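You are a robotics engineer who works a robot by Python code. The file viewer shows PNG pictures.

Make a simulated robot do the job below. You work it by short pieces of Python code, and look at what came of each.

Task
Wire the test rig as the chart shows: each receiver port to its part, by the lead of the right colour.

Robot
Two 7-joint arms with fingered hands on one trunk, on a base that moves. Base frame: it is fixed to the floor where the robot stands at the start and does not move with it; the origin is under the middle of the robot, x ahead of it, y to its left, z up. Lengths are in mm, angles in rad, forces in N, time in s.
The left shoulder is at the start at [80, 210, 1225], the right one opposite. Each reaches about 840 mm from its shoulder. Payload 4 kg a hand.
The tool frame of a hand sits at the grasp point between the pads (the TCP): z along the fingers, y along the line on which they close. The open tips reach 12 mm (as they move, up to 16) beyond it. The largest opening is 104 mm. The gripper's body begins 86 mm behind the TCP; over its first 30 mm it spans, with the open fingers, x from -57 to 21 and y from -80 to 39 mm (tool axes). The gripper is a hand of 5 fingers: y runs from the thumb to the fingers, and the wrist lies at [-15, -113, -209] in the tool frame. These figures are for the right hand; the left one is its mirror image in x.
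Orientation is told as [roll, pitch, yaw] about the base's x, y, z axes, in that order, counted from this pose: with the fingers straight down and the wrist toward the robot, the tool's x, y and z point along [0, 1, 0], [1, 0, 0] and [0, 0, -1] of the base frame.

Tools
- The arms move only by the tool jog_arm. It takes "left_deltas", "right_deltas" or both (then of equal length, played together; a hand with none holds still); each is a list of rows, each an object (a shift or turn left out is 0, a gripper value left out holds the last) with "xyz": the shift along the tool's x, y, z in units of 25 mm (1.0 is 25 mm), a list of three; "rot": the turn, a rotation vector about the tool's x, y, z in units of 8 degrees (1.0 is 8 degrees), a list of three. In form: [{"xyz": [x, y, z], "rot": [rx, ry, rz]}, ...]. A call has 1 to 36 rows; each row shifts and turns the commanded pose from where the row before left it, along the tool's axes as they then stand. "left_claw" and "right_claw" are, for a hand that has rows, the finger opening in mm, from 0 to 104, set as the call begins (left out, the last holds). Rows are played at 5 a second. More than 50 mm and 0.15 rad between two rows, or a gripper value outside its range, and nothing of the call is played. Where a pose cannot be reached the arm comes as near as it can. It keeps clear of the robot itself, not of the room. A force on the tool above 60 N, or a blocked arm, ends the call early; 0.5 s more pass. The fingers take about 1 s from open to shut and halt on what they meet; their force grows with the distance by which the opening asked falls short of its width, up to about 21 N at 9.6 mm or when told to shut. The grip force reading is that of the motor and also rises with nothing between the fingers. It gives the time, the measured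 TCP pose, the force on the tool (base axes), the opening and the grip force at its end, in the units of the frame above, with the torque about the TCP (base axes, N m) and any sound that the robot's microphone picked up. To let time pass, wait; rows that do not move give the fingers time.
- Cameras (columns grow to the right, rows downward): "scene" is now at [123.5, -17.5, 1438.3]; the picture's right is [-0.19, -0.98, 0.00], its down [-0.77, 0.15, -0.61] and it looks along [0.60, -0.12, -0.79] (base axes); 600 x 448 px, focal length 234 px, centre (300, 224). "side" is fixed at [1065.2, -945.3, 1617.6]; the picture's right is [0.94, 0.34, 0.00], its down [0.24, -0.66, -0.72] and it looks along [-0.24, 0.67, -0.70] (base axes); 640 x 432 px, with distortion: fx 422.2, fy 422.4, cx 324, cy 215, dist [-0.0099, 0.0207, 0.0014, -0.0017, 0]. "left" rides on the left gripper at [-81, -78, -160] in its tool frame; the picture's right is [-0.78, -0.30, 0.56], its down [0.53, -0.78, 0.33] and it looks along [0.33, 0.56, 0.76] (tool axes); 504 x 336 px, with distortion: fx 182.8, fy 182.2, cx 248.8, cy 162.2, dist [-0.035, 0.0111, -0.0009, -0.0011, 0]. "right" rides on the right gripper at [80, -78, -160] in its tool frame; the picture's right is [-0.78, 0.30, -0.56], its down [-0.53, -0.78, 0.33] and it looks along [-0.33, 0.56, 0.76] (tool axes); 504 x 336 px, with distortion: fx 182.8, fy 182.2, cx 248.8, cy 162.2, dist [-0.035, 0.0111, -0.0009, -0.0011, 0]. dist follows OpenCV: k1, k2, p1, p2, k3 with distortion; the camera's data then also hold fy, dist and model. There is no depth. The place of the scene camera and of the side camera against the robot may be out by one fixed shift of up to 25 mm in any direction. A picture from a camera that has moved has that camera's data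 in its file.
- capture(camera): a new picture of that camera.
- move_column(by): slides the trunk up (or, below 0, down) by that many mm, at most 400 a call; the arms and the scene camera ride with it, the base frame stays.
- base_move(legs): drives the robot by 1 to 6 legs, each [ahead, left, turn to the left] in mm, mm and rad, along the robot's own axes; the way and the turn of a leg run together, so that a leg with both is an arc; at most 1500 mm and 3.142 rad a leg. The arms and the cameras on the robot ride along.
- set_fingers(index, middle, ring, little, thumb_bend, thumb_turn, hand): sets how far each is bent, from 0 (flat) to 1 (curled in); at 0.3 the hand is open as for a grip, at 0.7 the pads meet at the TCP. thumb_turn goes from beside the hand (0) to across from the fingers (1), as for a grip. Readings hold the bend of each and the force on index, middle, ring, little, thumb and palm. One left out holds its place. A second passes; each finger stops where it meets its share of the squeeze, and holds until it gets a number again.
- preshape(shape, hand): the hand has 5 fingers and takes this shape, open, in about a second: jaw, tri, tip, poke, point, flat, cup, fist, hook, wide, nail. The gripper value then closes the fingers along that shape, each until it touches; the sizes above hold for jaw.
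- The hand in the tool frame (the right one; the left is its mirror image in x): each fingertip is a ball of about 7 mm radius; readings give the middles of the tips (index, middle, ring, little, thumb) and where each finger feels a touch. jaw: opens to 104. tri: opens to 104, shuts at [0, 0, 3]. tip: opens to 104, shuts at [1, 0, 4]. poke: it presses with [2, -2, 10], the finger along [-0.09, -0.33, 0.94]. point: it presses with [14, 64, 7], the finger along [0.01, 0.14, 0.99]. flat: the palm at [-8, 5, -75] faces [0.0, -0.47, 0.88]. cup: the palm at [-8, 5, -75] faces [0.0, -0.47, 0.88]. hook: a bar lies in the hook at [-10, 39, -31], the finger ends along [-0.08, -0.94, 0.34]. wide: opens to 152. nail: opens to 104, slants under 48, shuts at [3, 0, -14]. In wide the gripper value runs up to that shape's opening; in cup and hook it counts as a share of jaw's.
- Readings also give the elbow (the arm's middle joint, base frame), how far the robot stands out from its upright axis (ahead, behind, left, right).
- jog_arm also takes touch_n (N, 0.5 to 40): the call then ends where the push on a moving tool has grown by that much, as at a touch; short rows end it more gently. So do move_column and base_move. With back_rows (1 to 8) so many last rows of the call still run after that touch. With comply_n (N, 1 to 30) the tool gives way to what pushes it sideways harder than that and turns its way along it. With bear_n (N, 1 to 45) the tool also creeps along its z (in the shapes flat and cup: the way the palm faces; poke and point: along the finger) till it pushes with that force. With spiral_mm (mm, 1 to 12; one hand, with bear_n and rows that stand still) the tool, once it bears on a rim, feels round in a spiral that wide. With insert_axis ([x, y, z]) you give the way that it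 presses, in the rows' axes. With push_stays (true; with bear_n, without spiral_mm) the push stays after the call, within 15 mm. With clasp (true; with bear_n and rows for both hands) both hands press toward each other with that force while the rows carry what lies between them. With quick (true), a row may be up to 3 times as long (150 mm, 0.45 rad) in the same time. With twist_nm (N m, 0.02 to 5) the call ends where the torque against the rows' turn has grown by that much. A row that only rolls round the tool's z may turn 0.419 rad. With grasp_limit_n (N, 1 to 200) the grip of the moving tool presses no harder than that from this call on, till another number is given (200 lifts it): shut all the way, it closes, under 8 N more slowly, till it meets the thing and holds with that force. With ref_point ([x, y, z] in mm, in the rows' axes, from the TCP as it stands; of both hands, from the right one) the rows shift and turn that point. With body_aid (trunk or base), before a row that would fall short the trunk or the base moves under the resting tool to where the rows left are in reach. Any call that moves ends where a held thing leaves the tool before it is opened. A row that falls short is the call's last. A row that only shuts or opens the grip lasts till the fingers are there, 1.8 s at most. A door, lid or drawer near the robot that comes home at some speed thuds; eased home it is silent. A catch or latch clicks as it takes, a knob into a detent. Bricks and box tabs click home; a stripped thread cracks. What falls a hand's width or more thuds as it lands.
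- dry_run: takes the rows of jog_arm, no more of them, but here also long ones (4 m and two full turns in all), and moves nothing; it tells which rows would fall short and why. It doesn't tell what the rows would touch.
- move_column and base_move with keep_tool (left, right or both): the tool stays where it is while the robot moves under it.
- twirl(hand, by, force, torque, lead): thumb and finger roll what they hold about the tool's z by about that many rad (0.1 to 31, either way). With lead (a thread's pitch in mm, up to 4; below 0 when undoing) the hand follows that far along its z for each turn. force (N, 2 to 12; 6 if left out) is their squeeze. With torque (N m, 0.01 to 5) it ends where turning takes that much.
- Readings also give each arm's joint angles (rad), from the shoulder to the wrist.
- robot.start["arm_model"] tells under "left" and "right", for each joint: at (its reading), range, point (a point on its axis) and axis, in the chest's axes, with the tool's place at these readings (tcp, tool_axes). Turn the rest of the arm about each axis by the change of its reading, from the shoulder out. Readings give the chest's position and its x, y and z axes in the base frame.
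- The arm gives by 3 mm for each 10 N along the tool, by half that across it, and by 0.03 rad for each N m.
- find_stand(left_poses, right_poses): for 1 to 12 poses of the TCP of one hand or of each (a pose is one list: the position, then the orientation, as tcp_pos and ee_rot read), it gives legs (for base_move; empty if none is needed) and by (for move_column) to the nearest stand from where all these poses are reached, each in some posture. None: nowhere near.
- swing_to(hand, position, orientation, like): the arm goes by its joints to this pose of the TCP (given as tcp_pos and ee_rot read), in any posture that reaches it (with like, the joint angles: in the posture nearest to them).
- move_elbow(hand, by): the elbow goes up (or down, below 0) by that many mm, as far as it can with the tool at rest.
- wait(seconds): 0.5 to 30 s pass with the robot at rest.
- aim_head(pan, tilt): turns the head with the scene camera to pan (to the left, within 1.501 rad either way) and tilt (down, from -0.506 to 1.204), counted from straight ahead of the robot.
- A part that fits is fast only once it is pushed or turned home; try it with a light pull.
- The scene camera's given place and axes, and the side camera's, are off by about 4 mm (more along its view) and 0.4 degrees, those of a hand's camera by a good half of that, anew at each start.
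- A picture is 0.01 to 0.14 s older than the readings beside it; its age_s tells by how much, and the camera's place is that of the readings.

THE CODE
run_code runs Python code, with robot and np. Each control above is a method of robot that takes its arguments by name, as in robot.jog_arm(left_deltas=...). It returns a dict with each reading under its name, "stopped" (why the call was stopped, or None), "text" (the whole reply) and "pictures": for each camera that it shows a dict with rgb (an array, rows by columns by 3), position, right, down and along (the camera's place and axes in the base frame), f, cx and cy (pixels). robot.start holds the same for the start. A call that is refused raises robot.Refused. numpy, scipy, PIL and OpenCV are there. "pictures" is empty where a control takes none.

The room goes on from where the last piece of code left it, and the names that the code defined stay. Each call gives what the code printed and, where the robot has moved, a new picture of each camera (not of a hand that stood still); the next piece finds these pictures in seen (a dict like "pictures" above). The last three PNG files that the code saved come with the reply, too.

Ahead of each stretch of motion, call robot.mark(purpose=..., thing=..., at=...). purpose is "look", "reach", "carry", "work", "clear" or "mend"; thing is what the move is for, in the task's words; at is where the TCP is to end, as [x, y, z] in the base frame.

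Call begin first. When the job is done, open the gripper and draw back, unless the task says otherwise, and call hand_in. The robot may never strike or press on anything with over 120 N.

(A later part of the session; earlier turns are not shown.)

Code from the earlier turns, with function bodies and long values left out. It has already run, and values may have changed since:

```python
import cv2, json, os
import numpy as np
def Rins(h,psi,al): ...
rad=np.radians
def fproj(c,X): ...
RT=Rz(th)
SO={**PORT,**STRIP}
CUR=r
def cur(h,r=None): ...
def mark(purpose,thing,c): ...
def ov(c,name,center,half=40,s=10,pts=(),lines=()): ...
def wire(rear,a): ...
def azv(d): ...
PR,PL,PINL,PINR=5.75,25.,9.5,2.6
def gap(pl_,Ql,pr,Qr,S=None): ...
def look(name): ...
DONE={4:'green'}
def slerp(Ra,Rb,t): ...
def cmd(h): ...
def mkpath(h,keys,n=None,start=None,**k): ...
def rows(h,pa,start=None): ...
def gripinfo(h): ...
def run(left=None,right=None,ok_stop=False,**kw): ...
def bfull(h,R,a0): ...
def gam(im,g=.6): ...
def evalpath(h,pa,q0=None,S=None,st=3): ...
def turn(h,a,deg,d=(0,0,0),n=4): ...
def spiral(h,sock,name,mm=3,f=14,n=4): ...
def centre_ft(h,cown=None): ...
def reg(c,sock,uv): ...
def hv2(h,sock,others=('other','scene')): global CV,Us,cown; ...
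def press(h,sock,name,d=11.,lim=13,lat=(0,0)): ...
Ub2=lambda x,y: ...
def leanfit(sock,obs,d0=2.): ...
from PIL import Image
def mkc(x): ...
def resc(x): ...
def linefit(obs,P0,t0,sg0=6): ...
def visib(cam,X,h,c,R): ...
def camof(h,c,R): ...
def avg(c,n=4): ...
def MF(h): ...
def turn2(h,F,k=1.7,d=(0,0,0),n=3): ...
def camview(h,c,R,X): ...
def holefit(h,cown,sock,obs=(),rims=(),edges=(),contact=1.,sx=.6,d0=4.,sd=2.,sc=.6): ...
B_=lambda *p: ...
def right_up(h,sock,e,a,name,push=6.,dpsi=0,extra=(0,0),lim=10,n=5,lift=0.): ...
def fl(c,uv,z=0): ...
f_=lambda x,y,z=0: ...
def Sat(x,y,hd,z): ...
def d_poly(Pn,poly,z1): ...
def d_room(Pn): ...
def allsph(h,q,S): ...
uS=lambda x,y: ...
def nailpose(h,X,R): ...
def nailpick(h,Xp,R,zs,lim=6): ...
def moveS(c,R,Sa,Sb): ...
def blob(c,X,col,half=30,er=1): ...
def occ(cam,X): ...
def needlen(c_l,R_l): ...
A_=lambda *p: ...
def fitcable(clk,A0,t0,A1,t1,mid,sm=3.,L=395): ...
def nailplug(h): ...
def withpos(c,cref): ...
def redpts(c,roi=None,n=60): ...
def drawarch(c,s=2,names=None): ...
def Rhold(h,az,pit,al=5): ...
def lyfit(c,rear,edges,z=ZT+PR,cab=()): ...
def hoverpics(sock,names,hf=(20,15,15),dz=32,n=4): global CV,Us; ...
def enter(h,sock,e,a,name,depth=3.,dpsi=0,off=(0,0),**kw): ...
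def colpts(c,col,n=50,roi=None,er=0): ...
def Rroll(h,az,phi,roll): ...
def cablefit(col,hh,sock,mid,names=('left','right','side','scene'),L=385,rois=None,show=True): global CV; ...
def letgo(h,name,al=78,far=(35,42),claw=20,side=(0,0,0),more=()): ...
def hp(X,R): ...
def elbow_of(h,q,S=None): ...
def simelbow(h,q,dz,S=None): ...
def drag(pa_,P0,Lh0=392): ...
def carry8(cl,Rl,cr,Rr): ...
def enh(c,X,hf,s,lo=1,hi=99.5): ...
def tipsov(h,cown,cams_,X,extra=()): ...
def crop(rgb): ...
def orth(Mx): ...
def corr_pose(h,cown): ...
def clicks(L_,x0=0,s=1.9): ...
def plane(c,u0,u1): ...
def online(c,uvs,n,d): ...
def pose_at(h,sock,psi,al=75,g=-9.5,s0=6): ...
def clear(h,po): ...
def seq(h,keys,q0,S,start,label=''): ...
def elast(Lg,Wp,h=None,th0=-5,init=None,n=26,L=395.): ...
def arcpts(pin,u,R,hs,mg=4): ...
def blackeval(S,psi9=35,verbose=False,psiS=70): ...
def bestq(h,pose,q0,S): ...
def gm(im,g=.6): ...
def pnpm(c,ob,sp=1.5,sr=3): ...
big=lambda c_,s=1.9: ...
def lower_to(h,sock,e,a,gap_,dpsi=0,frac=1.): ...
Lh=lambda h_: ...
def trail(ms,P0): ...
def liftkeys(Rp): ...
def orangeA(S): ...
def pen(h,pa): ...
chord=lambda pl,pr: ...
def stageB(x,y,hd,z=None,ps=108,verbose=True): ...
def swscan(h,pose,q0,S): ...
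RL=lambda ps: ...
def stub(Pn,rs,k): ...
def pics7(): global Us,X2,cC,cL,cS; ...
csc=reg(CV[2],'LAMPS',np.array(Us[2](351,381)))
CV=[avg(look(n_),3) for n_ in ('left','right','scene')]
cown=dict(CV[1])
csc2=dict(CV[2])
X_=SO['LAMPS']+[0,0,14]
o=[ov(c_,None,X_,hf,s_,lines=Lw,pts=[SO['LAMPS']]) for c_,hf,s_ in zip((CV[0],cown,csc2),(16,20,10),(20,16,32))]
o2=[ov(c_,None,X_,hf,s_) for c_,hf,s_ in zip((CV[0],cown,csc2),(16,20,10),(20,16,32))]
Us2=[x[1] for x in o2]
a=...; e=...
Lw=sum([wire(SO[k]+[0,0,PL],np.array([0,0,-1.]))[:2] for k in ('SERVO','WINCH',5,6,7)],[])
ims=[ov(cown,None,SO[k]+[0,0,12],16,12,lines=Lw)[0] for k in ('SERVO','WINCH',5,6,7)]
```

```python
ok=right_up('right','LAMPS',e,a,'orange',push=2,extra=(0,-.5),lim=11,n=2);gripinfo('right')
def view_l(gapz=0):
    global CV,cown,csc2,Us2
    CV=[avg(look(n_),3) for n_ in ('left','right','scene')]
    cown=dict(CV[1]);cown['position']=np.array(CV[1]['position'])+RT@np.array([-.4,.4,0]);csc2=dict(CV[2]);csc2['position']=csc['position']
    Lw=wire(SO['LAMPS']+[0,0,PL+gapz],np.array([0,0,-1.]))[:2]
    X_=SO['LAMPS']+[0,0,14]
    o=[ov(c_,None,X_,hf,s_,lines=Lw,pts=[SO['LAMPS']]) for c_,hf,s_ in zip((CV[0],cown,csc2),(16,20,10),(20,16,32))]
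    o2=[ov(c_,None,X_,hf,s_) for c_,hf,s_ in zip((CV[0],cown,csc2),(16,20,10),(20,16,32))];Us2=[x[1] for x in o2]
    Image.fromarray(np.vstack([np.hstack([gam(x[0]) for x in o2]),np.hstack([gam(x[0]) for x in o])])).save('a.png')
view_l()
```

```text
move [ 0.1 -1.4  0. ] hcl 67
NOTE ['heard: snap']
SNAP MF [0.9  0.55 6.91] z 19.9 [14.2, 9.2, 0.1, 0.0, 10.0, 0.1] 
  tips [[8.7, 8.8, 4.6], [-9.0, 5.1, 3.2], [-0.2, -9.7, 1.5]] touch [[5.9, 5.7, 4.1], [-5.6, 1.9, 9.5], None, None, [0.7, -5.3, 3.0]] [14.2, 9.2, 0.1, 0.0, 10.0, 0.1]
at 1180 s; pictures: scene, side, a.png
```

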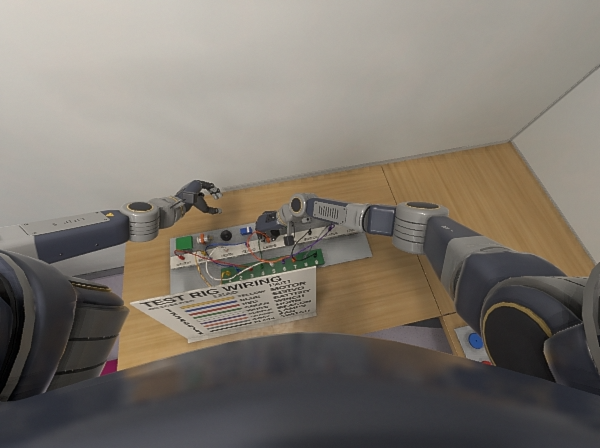

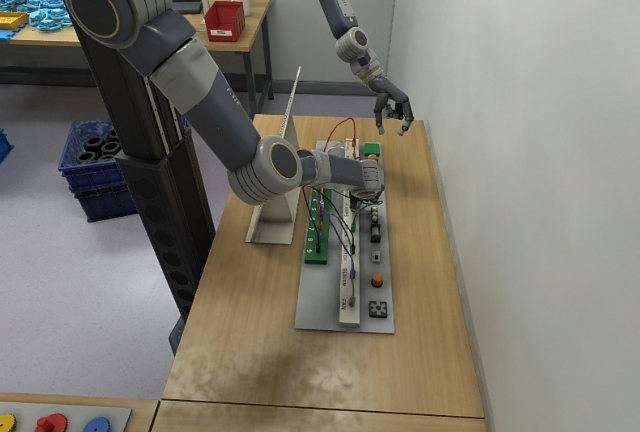

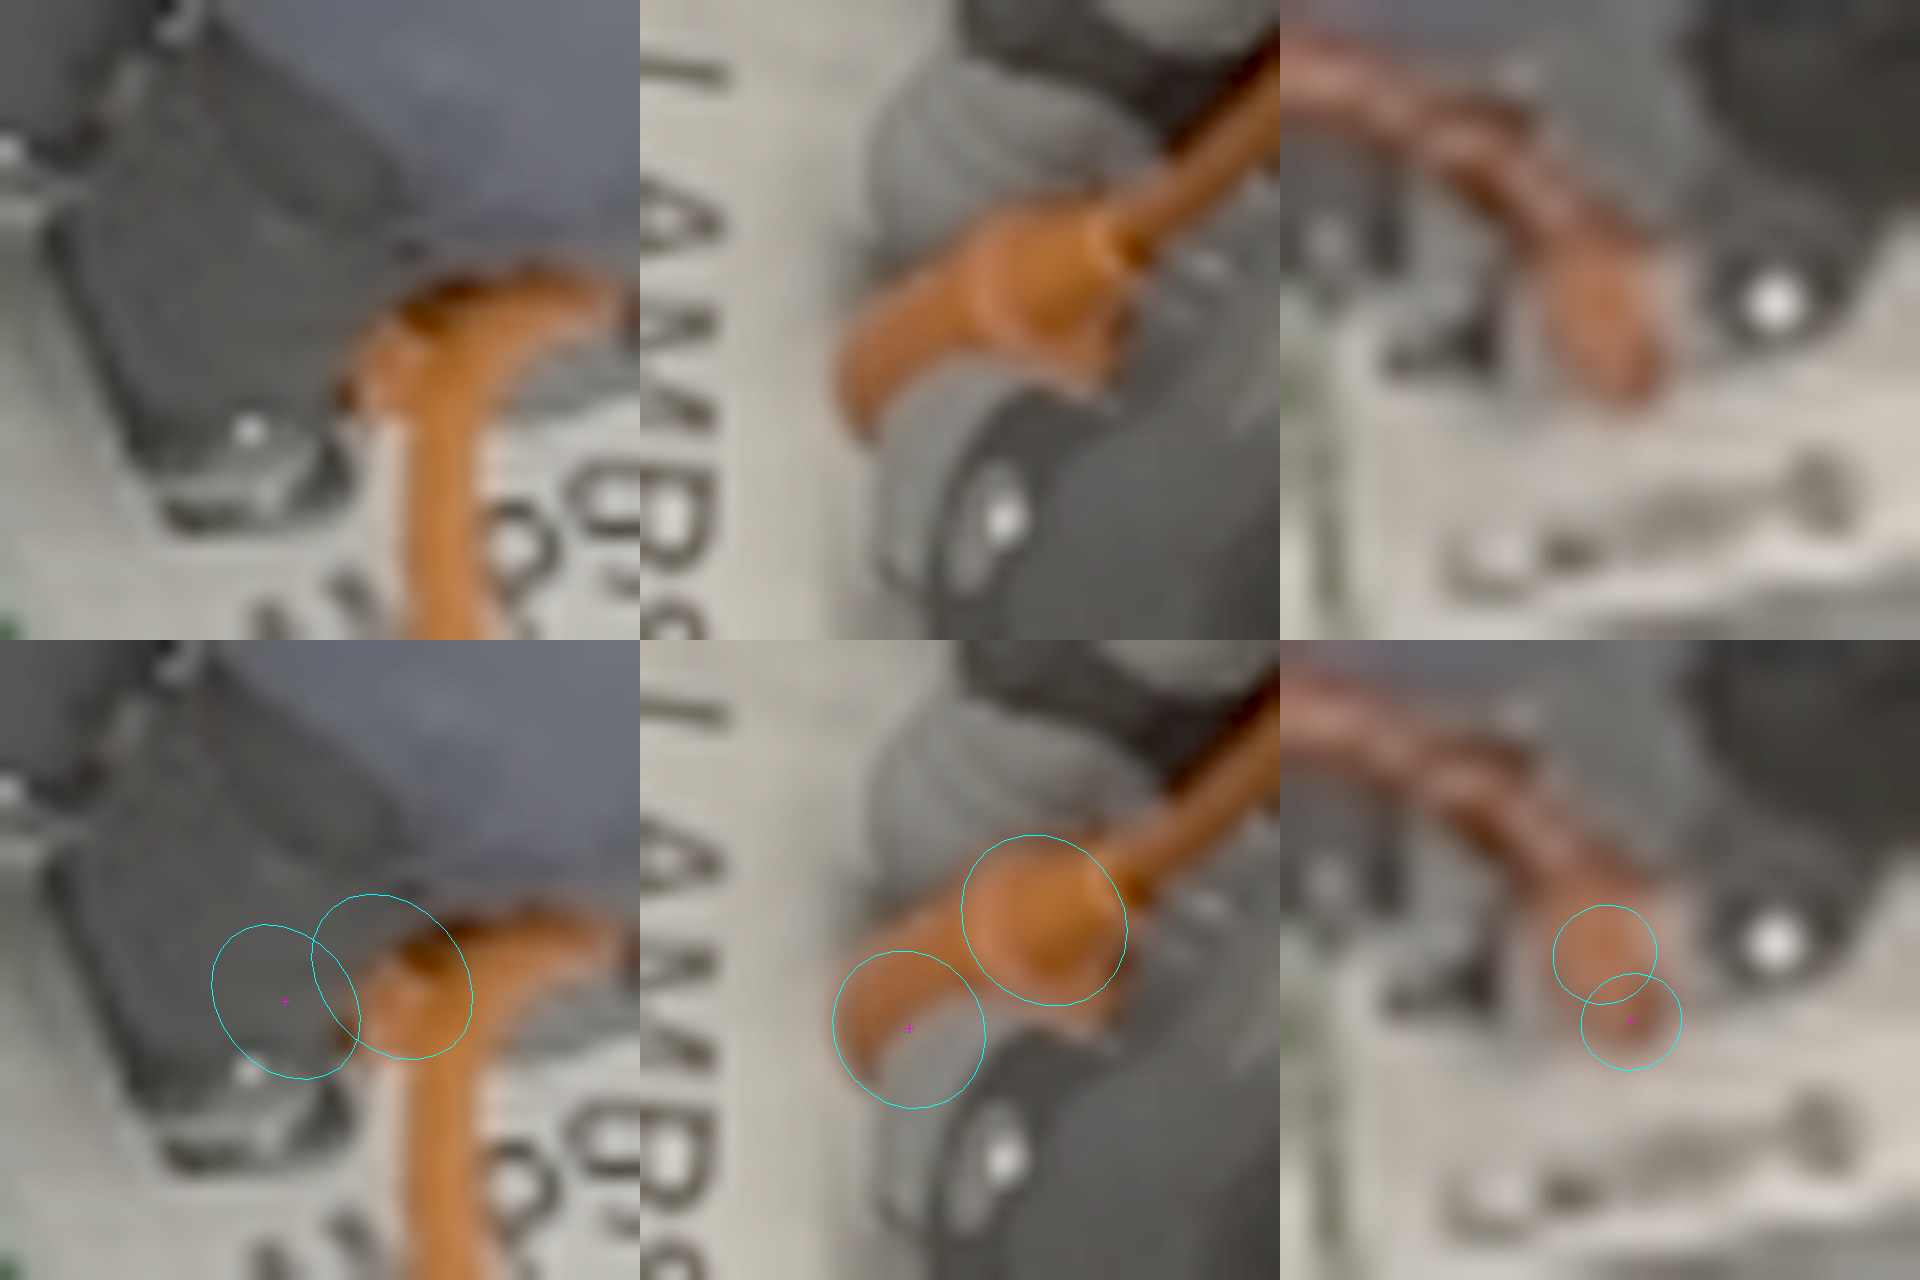

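```python
c_,R_=cmd('right');b=bfull('right',R_,79);b[2]=0;b/=np.linalg.norm(b)
p0=[(c_+[0,0,1],R_),(c_+[0,0,2],R_),(c_+[0,0,3],R_),(c_+[0,0,3],R_)]
Rend=Rins('right',rad(58),rad(72))
pa=p0+mkpath('right',[(c_-b*6+[0,0,15],R_),(c_-b*26+[0,0,55],R_),(np.array([862,-405,965.]),Rend)],start=p0[-1],v=16)
ev,Q=evalpath('right',pa);print(ev,gap([cur('left')],[np.array(CUR['left_joint angles'])],pa,Q))
for p_ in pa: print(p_[0].round(0),clear('right',p_))
```

```text
{'j2': 0.92, 'jm': 0.71, 'q6': 0.56, 'arm': 93, 'body': 73, 'hcl': 67, 'err': 0.0, 'dq': 0.05} 93
[ 792. -369.  841.] ({'green': 10}, 67)
[ 792. -369.  842.] ({'green': 10}, 67)
[ 792. -369.  843.] ({'green': 10}, 67)
[ 792. -369.  843.] ({'green': 10}, 67)
[ 793. -370.  846.] ({'green': 9}, 69)
[ 798. -371.  856.] ({'green': 4}, 74)
[ 804. -374.  869.] ({'green': 7}, 80)
[ 810. -376.  882.] ({'green': 16}, 87)
[ 816. -378.  895.] ({}, 94)
[ 823. -381.  907.] ({}, 101)
[ 830. -385.  919.] ({'green': 19}, 110)
[ 838. -389.  931.] ({}, 120)
[ 846. -394.  943.] ({}, 123)
[ 854. -399.  954.] ({}, 113)
[ 860. -404.  962.] ({}, 106)
[ 862. -405.  965.] ({}, 103)
at 1180 s; pictures: none, as the robot has not moved
```

```python
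pa=p0+mkpath('right',[(c_-b*4+[0,0,20],R_),(c_-b*18+[0,0,62],R_),(np.array([858,-402,968.]),Rend)],start=p0[-1],v=16)
ev,Q=evalpath('right',pa);print(ev,[clear('right',p_)[0].get('green') for p_ in pa])
mark('clear','orange lead',pa[-1][0])
r=run(right=pa,right_claw=20)
cL,cR,cS,cC=[avg(look(n),3) for n in ('left','right','side','scene')]
Image.fromarray(np.hstack([big(cL),big(cR)])).save('a.png')
```

```text
{'j2': 0.92, 'jm': 0.71, 'q6': 0.56, 'arm': 93, 'body': 73, 'hcl': 67, 'err': 0.0, 'dq': 0.06} [10, 10, 10, 10, 10, 8, 11, None, None, None, None, None, None, None, None, None]
right c [ 858.  -402.5  966.7] sw 86 jm 0.92 armcl 135 F [-0.1  0.6 -0.1] w 18.7 ff [0.0, 0.0]
  err {'right': [0.0, -0.5, -1.3]}
at 1183 s; pictures: scene, right, side, a.png
```

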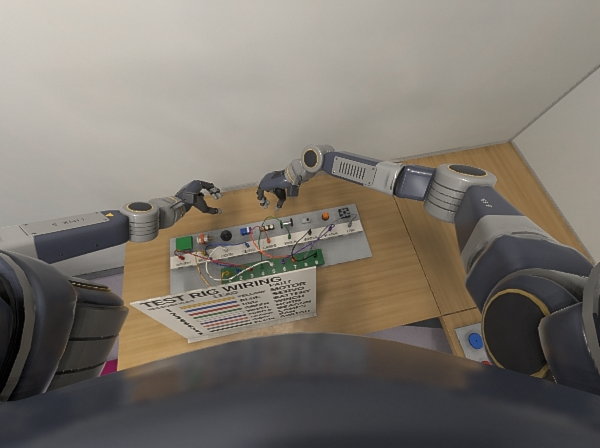

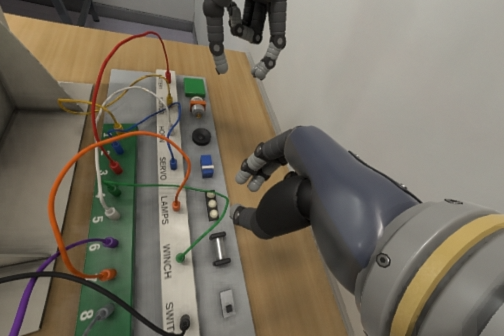

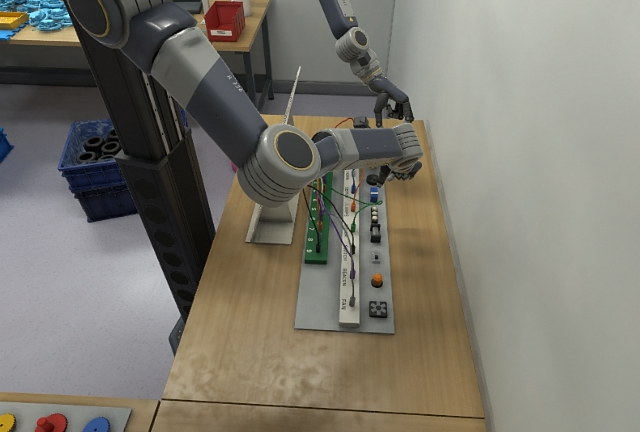

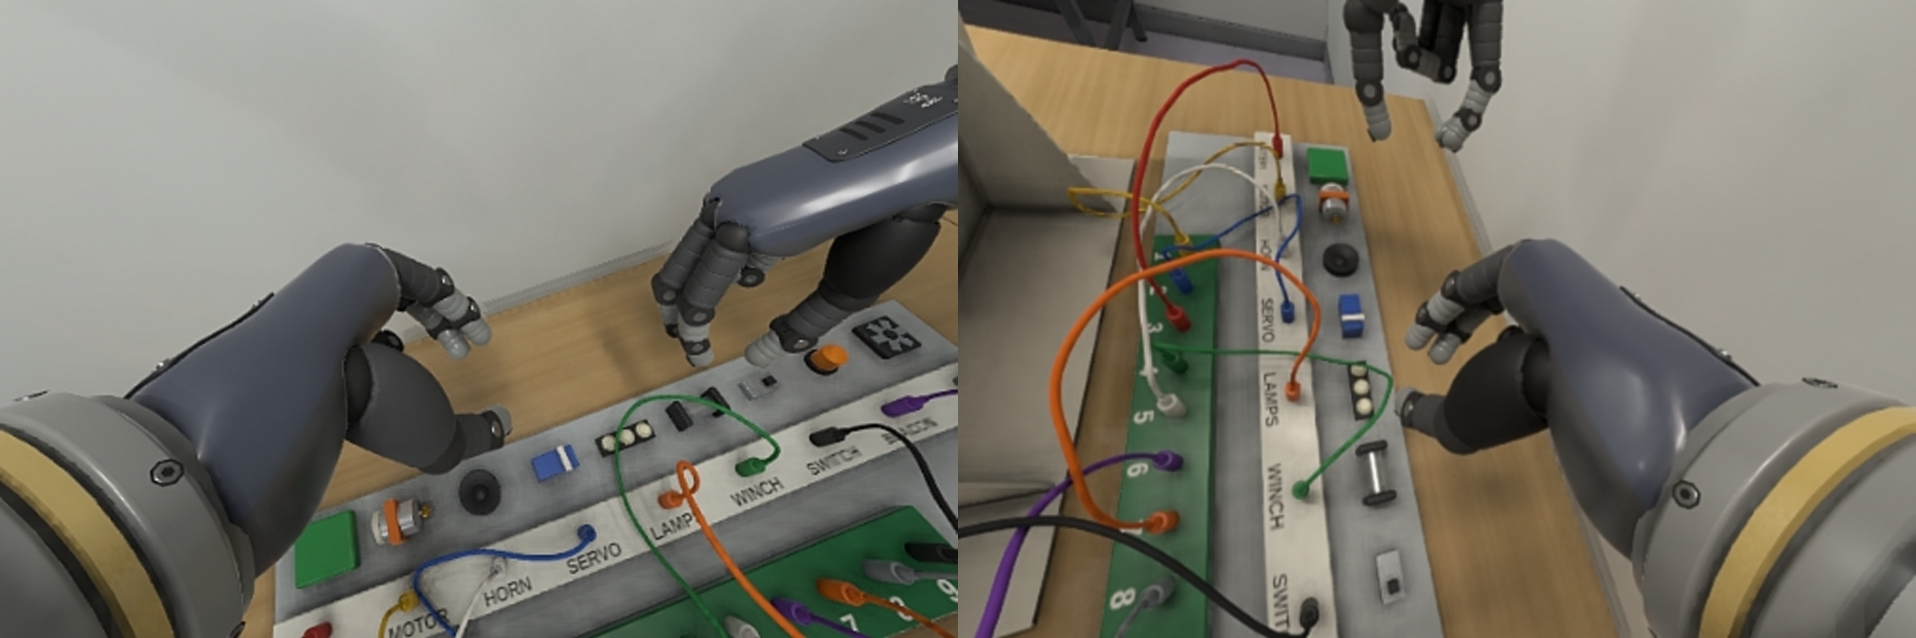

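```python
print(DONE)
keys_=[1,2,3,4,5,6,7,8,9,'BATTERY','MOTOR','HORN','SERVO','LAMPS','WINCH','SWITCH','BEACON','FAN']
def tile(c_,k,hf=None):
    X=SO[k]+[0,0,13];u,v=fproj(c_,RT@X);Hh,Ww=c_['rgb'].shape[:2]
    if not(4<u<Ww-4 and 4<v<Hh-4): return np.zeros((220,220,3),np.uint8)
    sc=np.linalg.norm(fproj(c_,RT@(X+[10,0,0]))-fproj(c_,RT@X))/10;hf=hf or int(np.clip(sc*22,9,22));s_=int(np.ceil(220/(2*hf)))
    im=ov(c_,None,X,hf,s_,lines=wire(SO[k]+[0,0,PL],np.array([0,0,-1.]))[:2])[0];im=cv2.resize(gam(im),(220,220),interpolation=cv2.INTER_AREA)
    cv2.putText(im,str(k),(3,14),0,.5,(255,255,0),1);return im
for nm,ks in (('a.png',keys_[:9]),('b.png',keys_[9:])):
    Image.fromarray(np.vstack([np.hstack([tile(c_,k) for k in ks]) for c_ in (cR,cL,cS,cC)])).save(nm)
```

```text
{4: 'green', 'WINCH': 'green', 2: 'blue', 'SERVO': 'blue', 5: 'white', 'HORN': 'white', 'MOTOR': 'yellow', 1: 'yellow', 3: 'red', 'BATTERY': 'red', 6: 'purple', 'BEACON': 'purple', 8: 'grey', 'FAN': 'grey', 'SWITCH': 'black', 9: 'black', 7: 'orange', 'LAMPS': 'orange'}
at 1183 s; pictures: a.png, b.png
```

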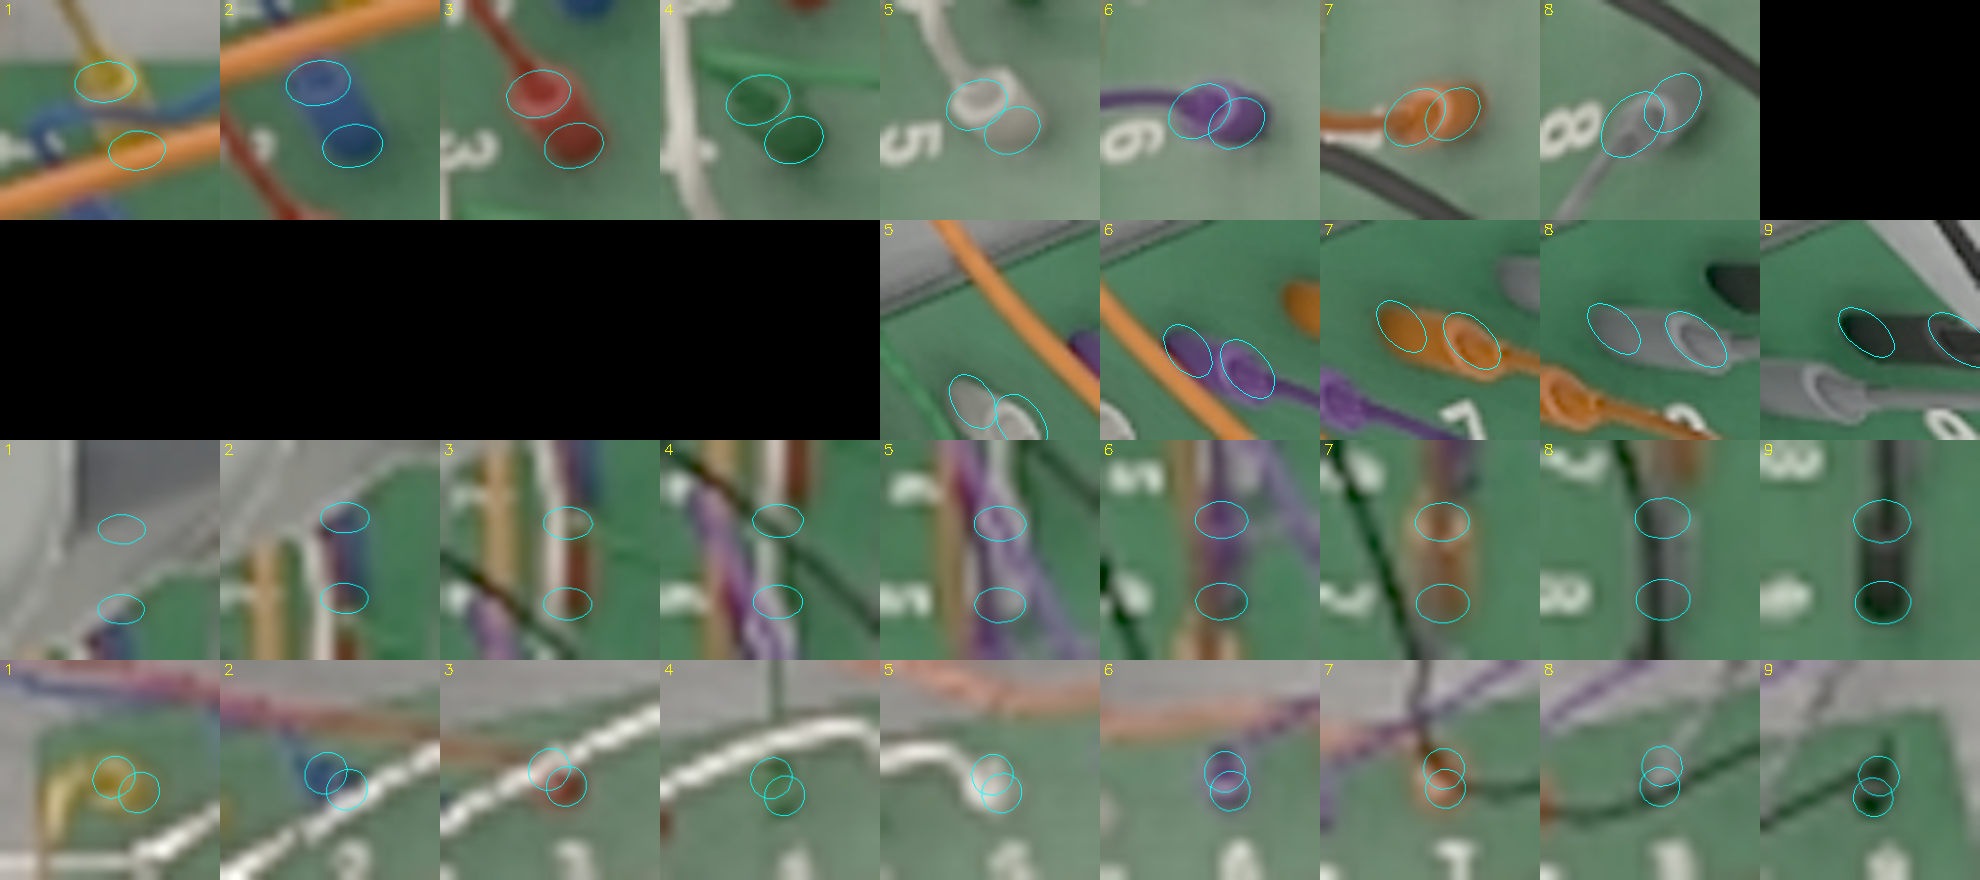

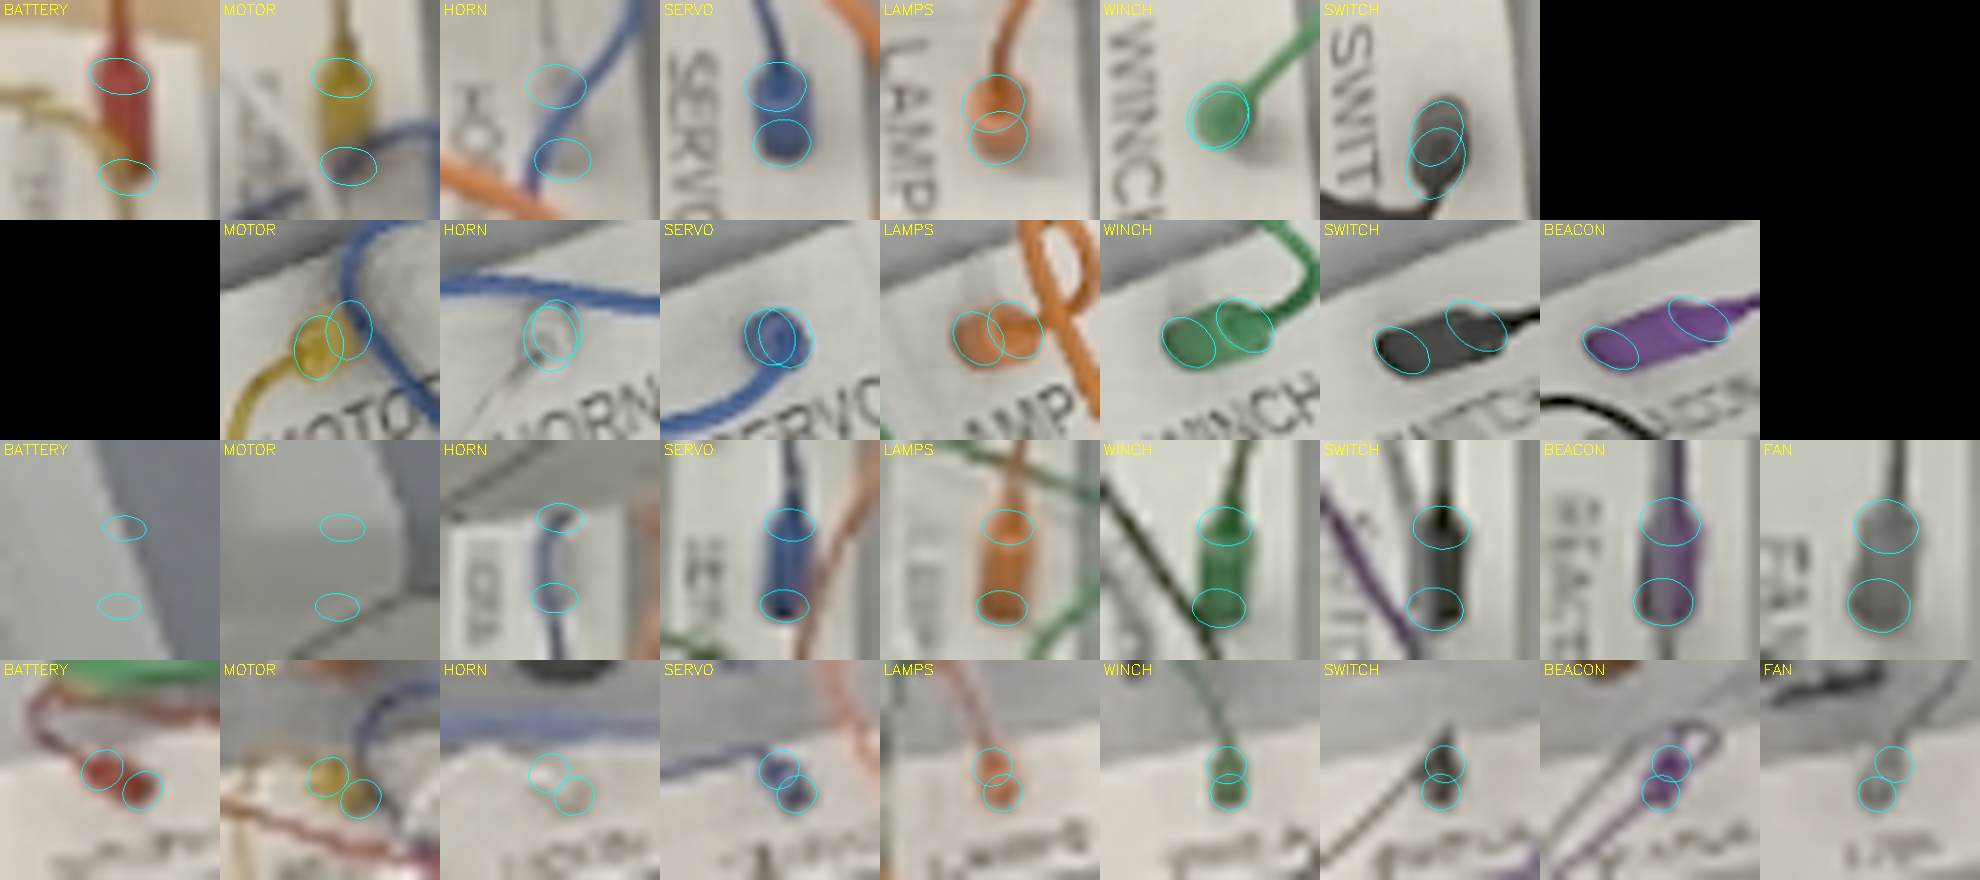

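```python
cR8=avg(look('right'),8)
def ctile(c_,k,hf=12,s_=20,ln=True):
    im=ov(c_,None,SO[k]+[0,0,14],hf,s_,lines=wire(SO[k]+[0,0,PL],np.array([0,0,-1.]))[:2] if ln else [])[0].astype(float)
    lo,hi=np.percentile(im,[8 if k=='HORN' else 1,99]);return np.clip((im-lo)/(hi-lo)*255,0,255).astype(np.uint8)
Image.fromarray(np.vstack([np.hstack([ctile(cR8,k,ln=l_) for k in (1,'BATTERY','MOTOR','HORN')]) for l_ in (False,True)])).save('a.png')
cl_,Rl_=cmd('left');cr_,Rr_=cmd('right')
for XL,psl,all_ in [((800,-60,1200),20,70),((780,-20,1200),35,75),((820,-80,1180),10,62),((760,20,1190),45,70)]:
    Rq=Rins('left',rad(psl),rad(all_));pl_=mkpath('left',[(cl_+[-5,25,80],slerp(Rl_,Rq,.25)),(np.array(XL,float),Rq)],v=26);ev,Q=evalpath('left',pl_);print('L',XL,ev,Q[-1].round(2))
for XR,psr,alr in [((800,-700,1150),20,75),((760,-760,1150),0,80),((780,-740,1180),10,80)]:
    Rq=Rins('right',rad(psr),rad(alr));pr_=mkpath('right',[(cr_+[5,-40,85],slerp(Rr_,Rq,.2)),(np.array(XR,float),Rq)],v=26);ev,Q=evalpath('right',pr_);print('R',XR,ev,Q[-1].round(2),[clear('right',p_)[0] for p_ in pr_[::3]])
```

```text
L (800, -60, 1200) {'j2': 2.05, 'jm': -0.01, 'q6': 0.04, 'arm': 108, 'body': 183, 'hcl': 123, 'err': 0.0, 'dq': 0.12} [ 1.88  2.05 -2.21  1.82 -0.14  0.68  1.99]
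L (780, -20, 1200) {'j2': 2.02, 'jm': -0.01, 'q6': 0.04, 'arm': 109, 'body': 185, 'hcl': 123, 'err': 0.0, 'dq': 0.13} [ 1.88  2.02 -2.21  1.67 -0.21  0.92  1.76]
L (820, -80, 1180) {'j2': 1.9, 'jm': -0.01, 'q6': 0.02, 'arm': 108, 'body': 196, 'hcl': 123, 'err': 0.0, 'dq': 0.12} [ 1.87  1.9  -2.19  1.81 -0.22  0.58  2.22]
L (760, 20, 1190) {'j2': 1.88, 'jm': 0.01, 'q6': 0.03, 'arm': 109, 'body': 200, 'hcl': 123, 'err': 0.0, 'dq': 0.12} [ 1.85  1.85 -2.15  1.4  -0.38  1.26  1.71]
R (800, -700, 1150) {'j2': 1.33, 'jm': 0.52, 'q6': 0.72, 'arm': 133, 'body': 121, 'hcl': 105, 'err': 0.0, 'dq': 0.1} [ 1.35  1.33 -1.74  1.85  1.59 -0.84 -0.06] [{}, {}, {}, {}, {}, {}]
R (760, -760, 1150) {'j2': 1.43, 'jm': 0.27, 'q6': 0.69, 'arm': 134, 'body': 121, 'hcl': 107, 'err': 0.0, 'dq': 0.15} [ 1.6   1.43 -1.85  2.04  1.26 -0.72  0.37] [{}, {}, {}, {}, {}, {}, {}]
R (780, -740, 1180) {'j2': 1.45, 'jm': 0.38, 'q6': 0.71, 'arm': 134, 'body': 121, 'hcl': 106, 'err': 0.0, 'dq': 0.13} [ 1.49  1.45 -1.71  1.99  1.47 -0.82  0.16] [{}, {}, {}, {}, {}, {}, {}]
at 1183 s; pictures: a.png
```

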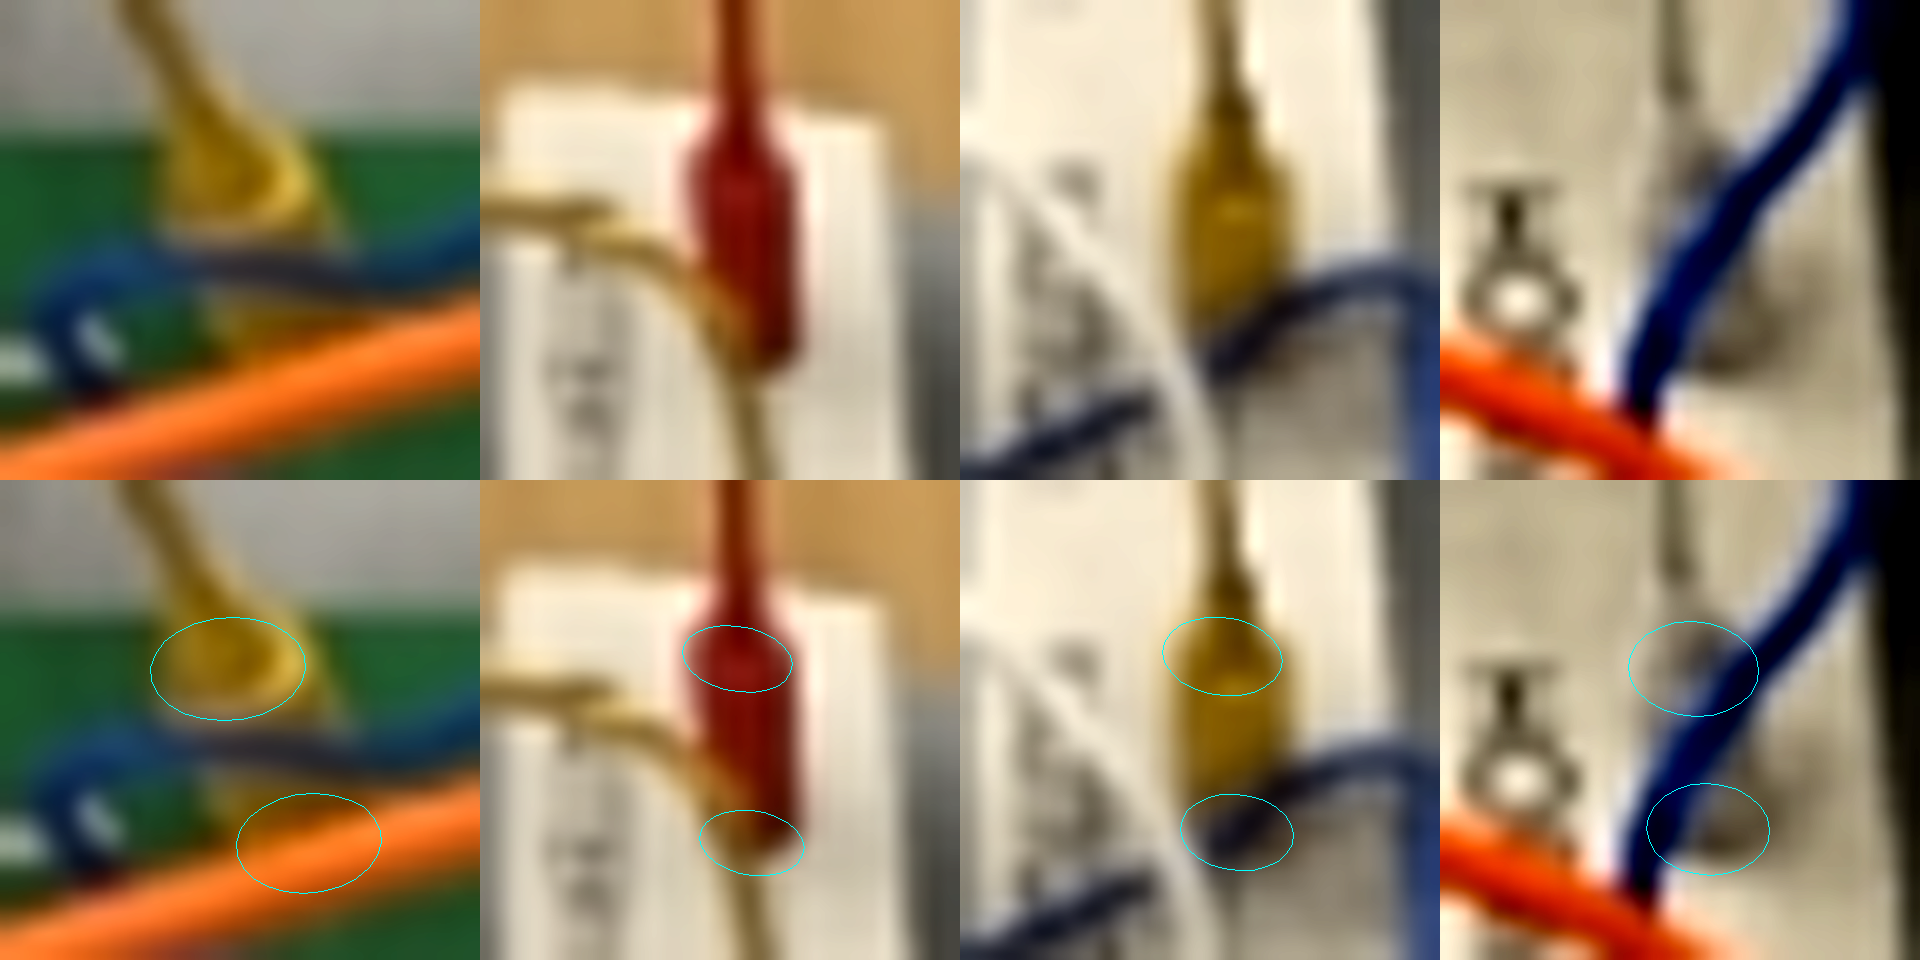

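```python
for XL,psl,all_ in [((850,40,1100),0,62),((840,60,1100),-15,62),((820,100,1080),-20,65),((800,100,1100),-30,70),((860,-20,1110),-10,62),((820,120,1100),20,62),((800,140,1080),-40,75)]:
    Rq=Rins('left',rad(psl),rad(all_));pl_=mkpath('left',[(cl_+[-3,70,50],slerp(Rl_,Rq,.25)),(np.array(XL,float),Rq)],v=26);ev,Q=evalpath('left',pl_);print('L',XL,psl,ev,Q[-1].round(2),len(pl_))
print(np.array(CUR['left_joint angles']).round(2))
```

```text
L (850, 40, 1100) 0 {'j2': 1.62, 'jm': 0.04, 'q6': 0.0, 'arm': 106, 'body': 212, 'hcl': 123, 'err': 0.0, 'dq': 0.09} [ 1.82  1.6  -2.23  1.32 -0.29  0.71  2.16] 14
L (840, 60, 1100) -15 {'j2': 1.68, 'jm': -0.01, 'q6': 0.02, 'arm': 106, 'body': 206, 'hcl': 123, 'err': 0.0, 'dq': 0.13} [ 1.88  1.68 -2.35  1.45 -0.03  0.48  2.12] 15
L (820, 100, 1080) -20 {'j2': 1.68, 'jm': -0.01, 'q6': 0.01, 'arm': 106, 'body': 207, 'hcl': 123, 'err': 0.0, 'dq': 0.17} [ 1.88  1.68 -2.45  1.38  0.16  0.46  1.96] 17
L (800, 100, 1100) -30 {'j2': 1.86, 'jm': -0.01, 'q6': 0.01, 'arm': 106, 'body': 198, 'hcl': 123, 'err': 0.0, 'dq': 0.72} [ 1.88  1.86 -2.55  1.62  0.76  0.23  1.53] 17
L (860, -20, 1110) -10 {'j2': 1.69, 'jm': 0.03, 'q6': 0.01, 'arm': 106, 'body': 209, 'hcl': 123, 'err': 0.0, 'dq': 0.07} [ 1.84  1.69 -2.28  1.65 -0.25  0.33  2.33] 12
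L (820, 120, 1100) 20 {'j2': 1.58, 'jm': 0.13, 'q6': 0.01, 'arm': 107, 'body': 215, 'hcl': 123, 'err': 0.0, 'dq': 0.14} [ 1.64  1.47 -2.19  0.69 -0.32  1.36  1.85] 18
L (800, 140, 1080) -40 {'j2': 1.78, 'jm': -0.01, 'q6': 0.02, 'arm': 106, 'body': 203, 'hcl': 123, 'err': 6.4, 'dq': 0.26} [ 1.88  1.78 -2.48  1.58 -0.52 -0.02  2.84] 18
[ 1.35  1.33 -2.44  1.77 -0.28 -0.29  2.31]
at 1183 s; pictures: none, as the robot has not moved
```

```python
RqL=Rins('left',rad(15),rad(62));RqR=Rins('right',rad(10),rad(78))
kL=[(cl_+[-3,70,50],slerp(Rl_,RqL,.25)),(np.array([835,50,1110.]),RqL)]
kR=[(cr_+[5,-40,85],slerp(Rr_,RqR,.2)),(np.array([790,-740,1140.]),RqR)]
pr_=mkpath('right',kR,v=26);pl_=mkpath('left',kL,n=len(pr_))
evl,Ql=evalpath('left',pl_);evr,Qr=evalpath('right',pr_);print(evl,evr,len(pl_),len(pr_),gap(pl_,Ql,pr_,Qr))
print(robot.dry_run(left_deltas=rows('left',pl_),right_deltas=rows('right',pr_))['text'][:600])
```

```text
{'j2': 1.62, 'jm': 0.11, 'q6': 0.0, 'arm': 106, 'body': 215, 'hcl': 123, 'err': 0.0, 'dq': 0.09} {'j2': 1.37, 'jm': 0.41, 'q6': 0.71, 'arm': 134, 'body': 122, 'hcl': 106, 'err': 0.0, 'dq': 0.13} 18 18 116
every row is in reach
left fingertips at the last pose, as now bent (base frame): [[810.0, 282.0, 1112.0], [809.0, 296.0, 1104.0], [777.0, 339.0, 1149.0], [776.0, 352.0, 1149.0], [761.0, 288.0, 1109.0]]
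right fingertips at the last pose, as now bent (base frame): [[982.0, -466.0, 1141.0], [991.0, -482.0, 1138.0], [981.0, -518.0, 1192.0], [985.0, -529.0, 1197.0], [955.0, -490.0, 1141.0]]
at 1183 s; pictures: scene, side
```

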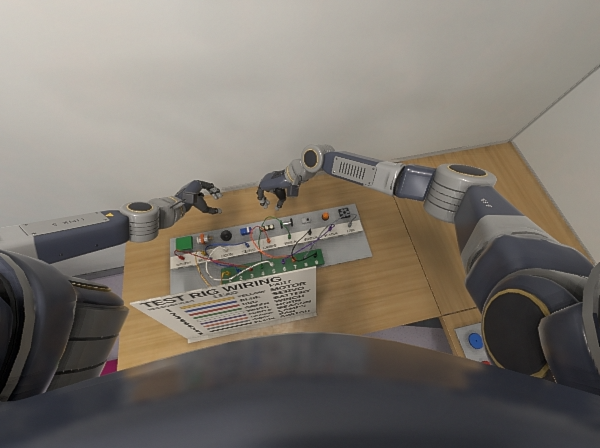

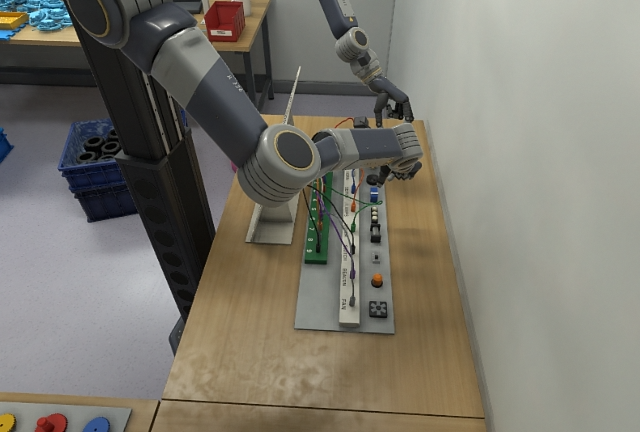

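```python
mark('clear','test rig',pr_[-1][0])
r=run(left=pl_,right=pr_,left_claw=70,right_claw=70,ok_stop=True);print(r['stopped'])
cL,cR,cS,cC=[avg(look(n),5) for n in ('left','right','side','scene')]
Image.fromarray(np.hstack([big(cL),big(cR)])).save('a.png')
Image.fromarray(np.hstack([gam(ov(cS,None,[750,-350,870],(75,115),5)[0])[:1100,:750],cv2.copyMakeBorder(ov(cC,None,[720,-330,900],(122,110),5)[0],0,0,0,0,0)[:1100]])).save('b.png')
Image.fromarray(np.vstack([np.hstack([tile(c_,k) for k in ks]) for ks,c_ in ((keys_[:9],cS),(keys_[:9],cR),(keys_[:9],cL),(keys_[9:],cS),(keys_[9:],cR),(keys_[9:],cL))])).save('c.png')
```

```text
left c [ 835.8   50.  1108.6] sw 75 jm 0.11 armcl 239 F [1.  0.1 0.6] w 70.4 ff [0.1, 0.0]
right c [ 791.7 -739.6 1141.9] sw 81 jm 0.42 armcl 314 F [ 0.8  0.2 -0.5] w 72.9 ff [0.1, 0.0]
  err {'left': [0.8, -0.0, -1.4], 'right': [1.7, 0.4, 1.9]}
None
at 1188 s; pictures: scene, right, left, side, a.png, b.png, c.png
```

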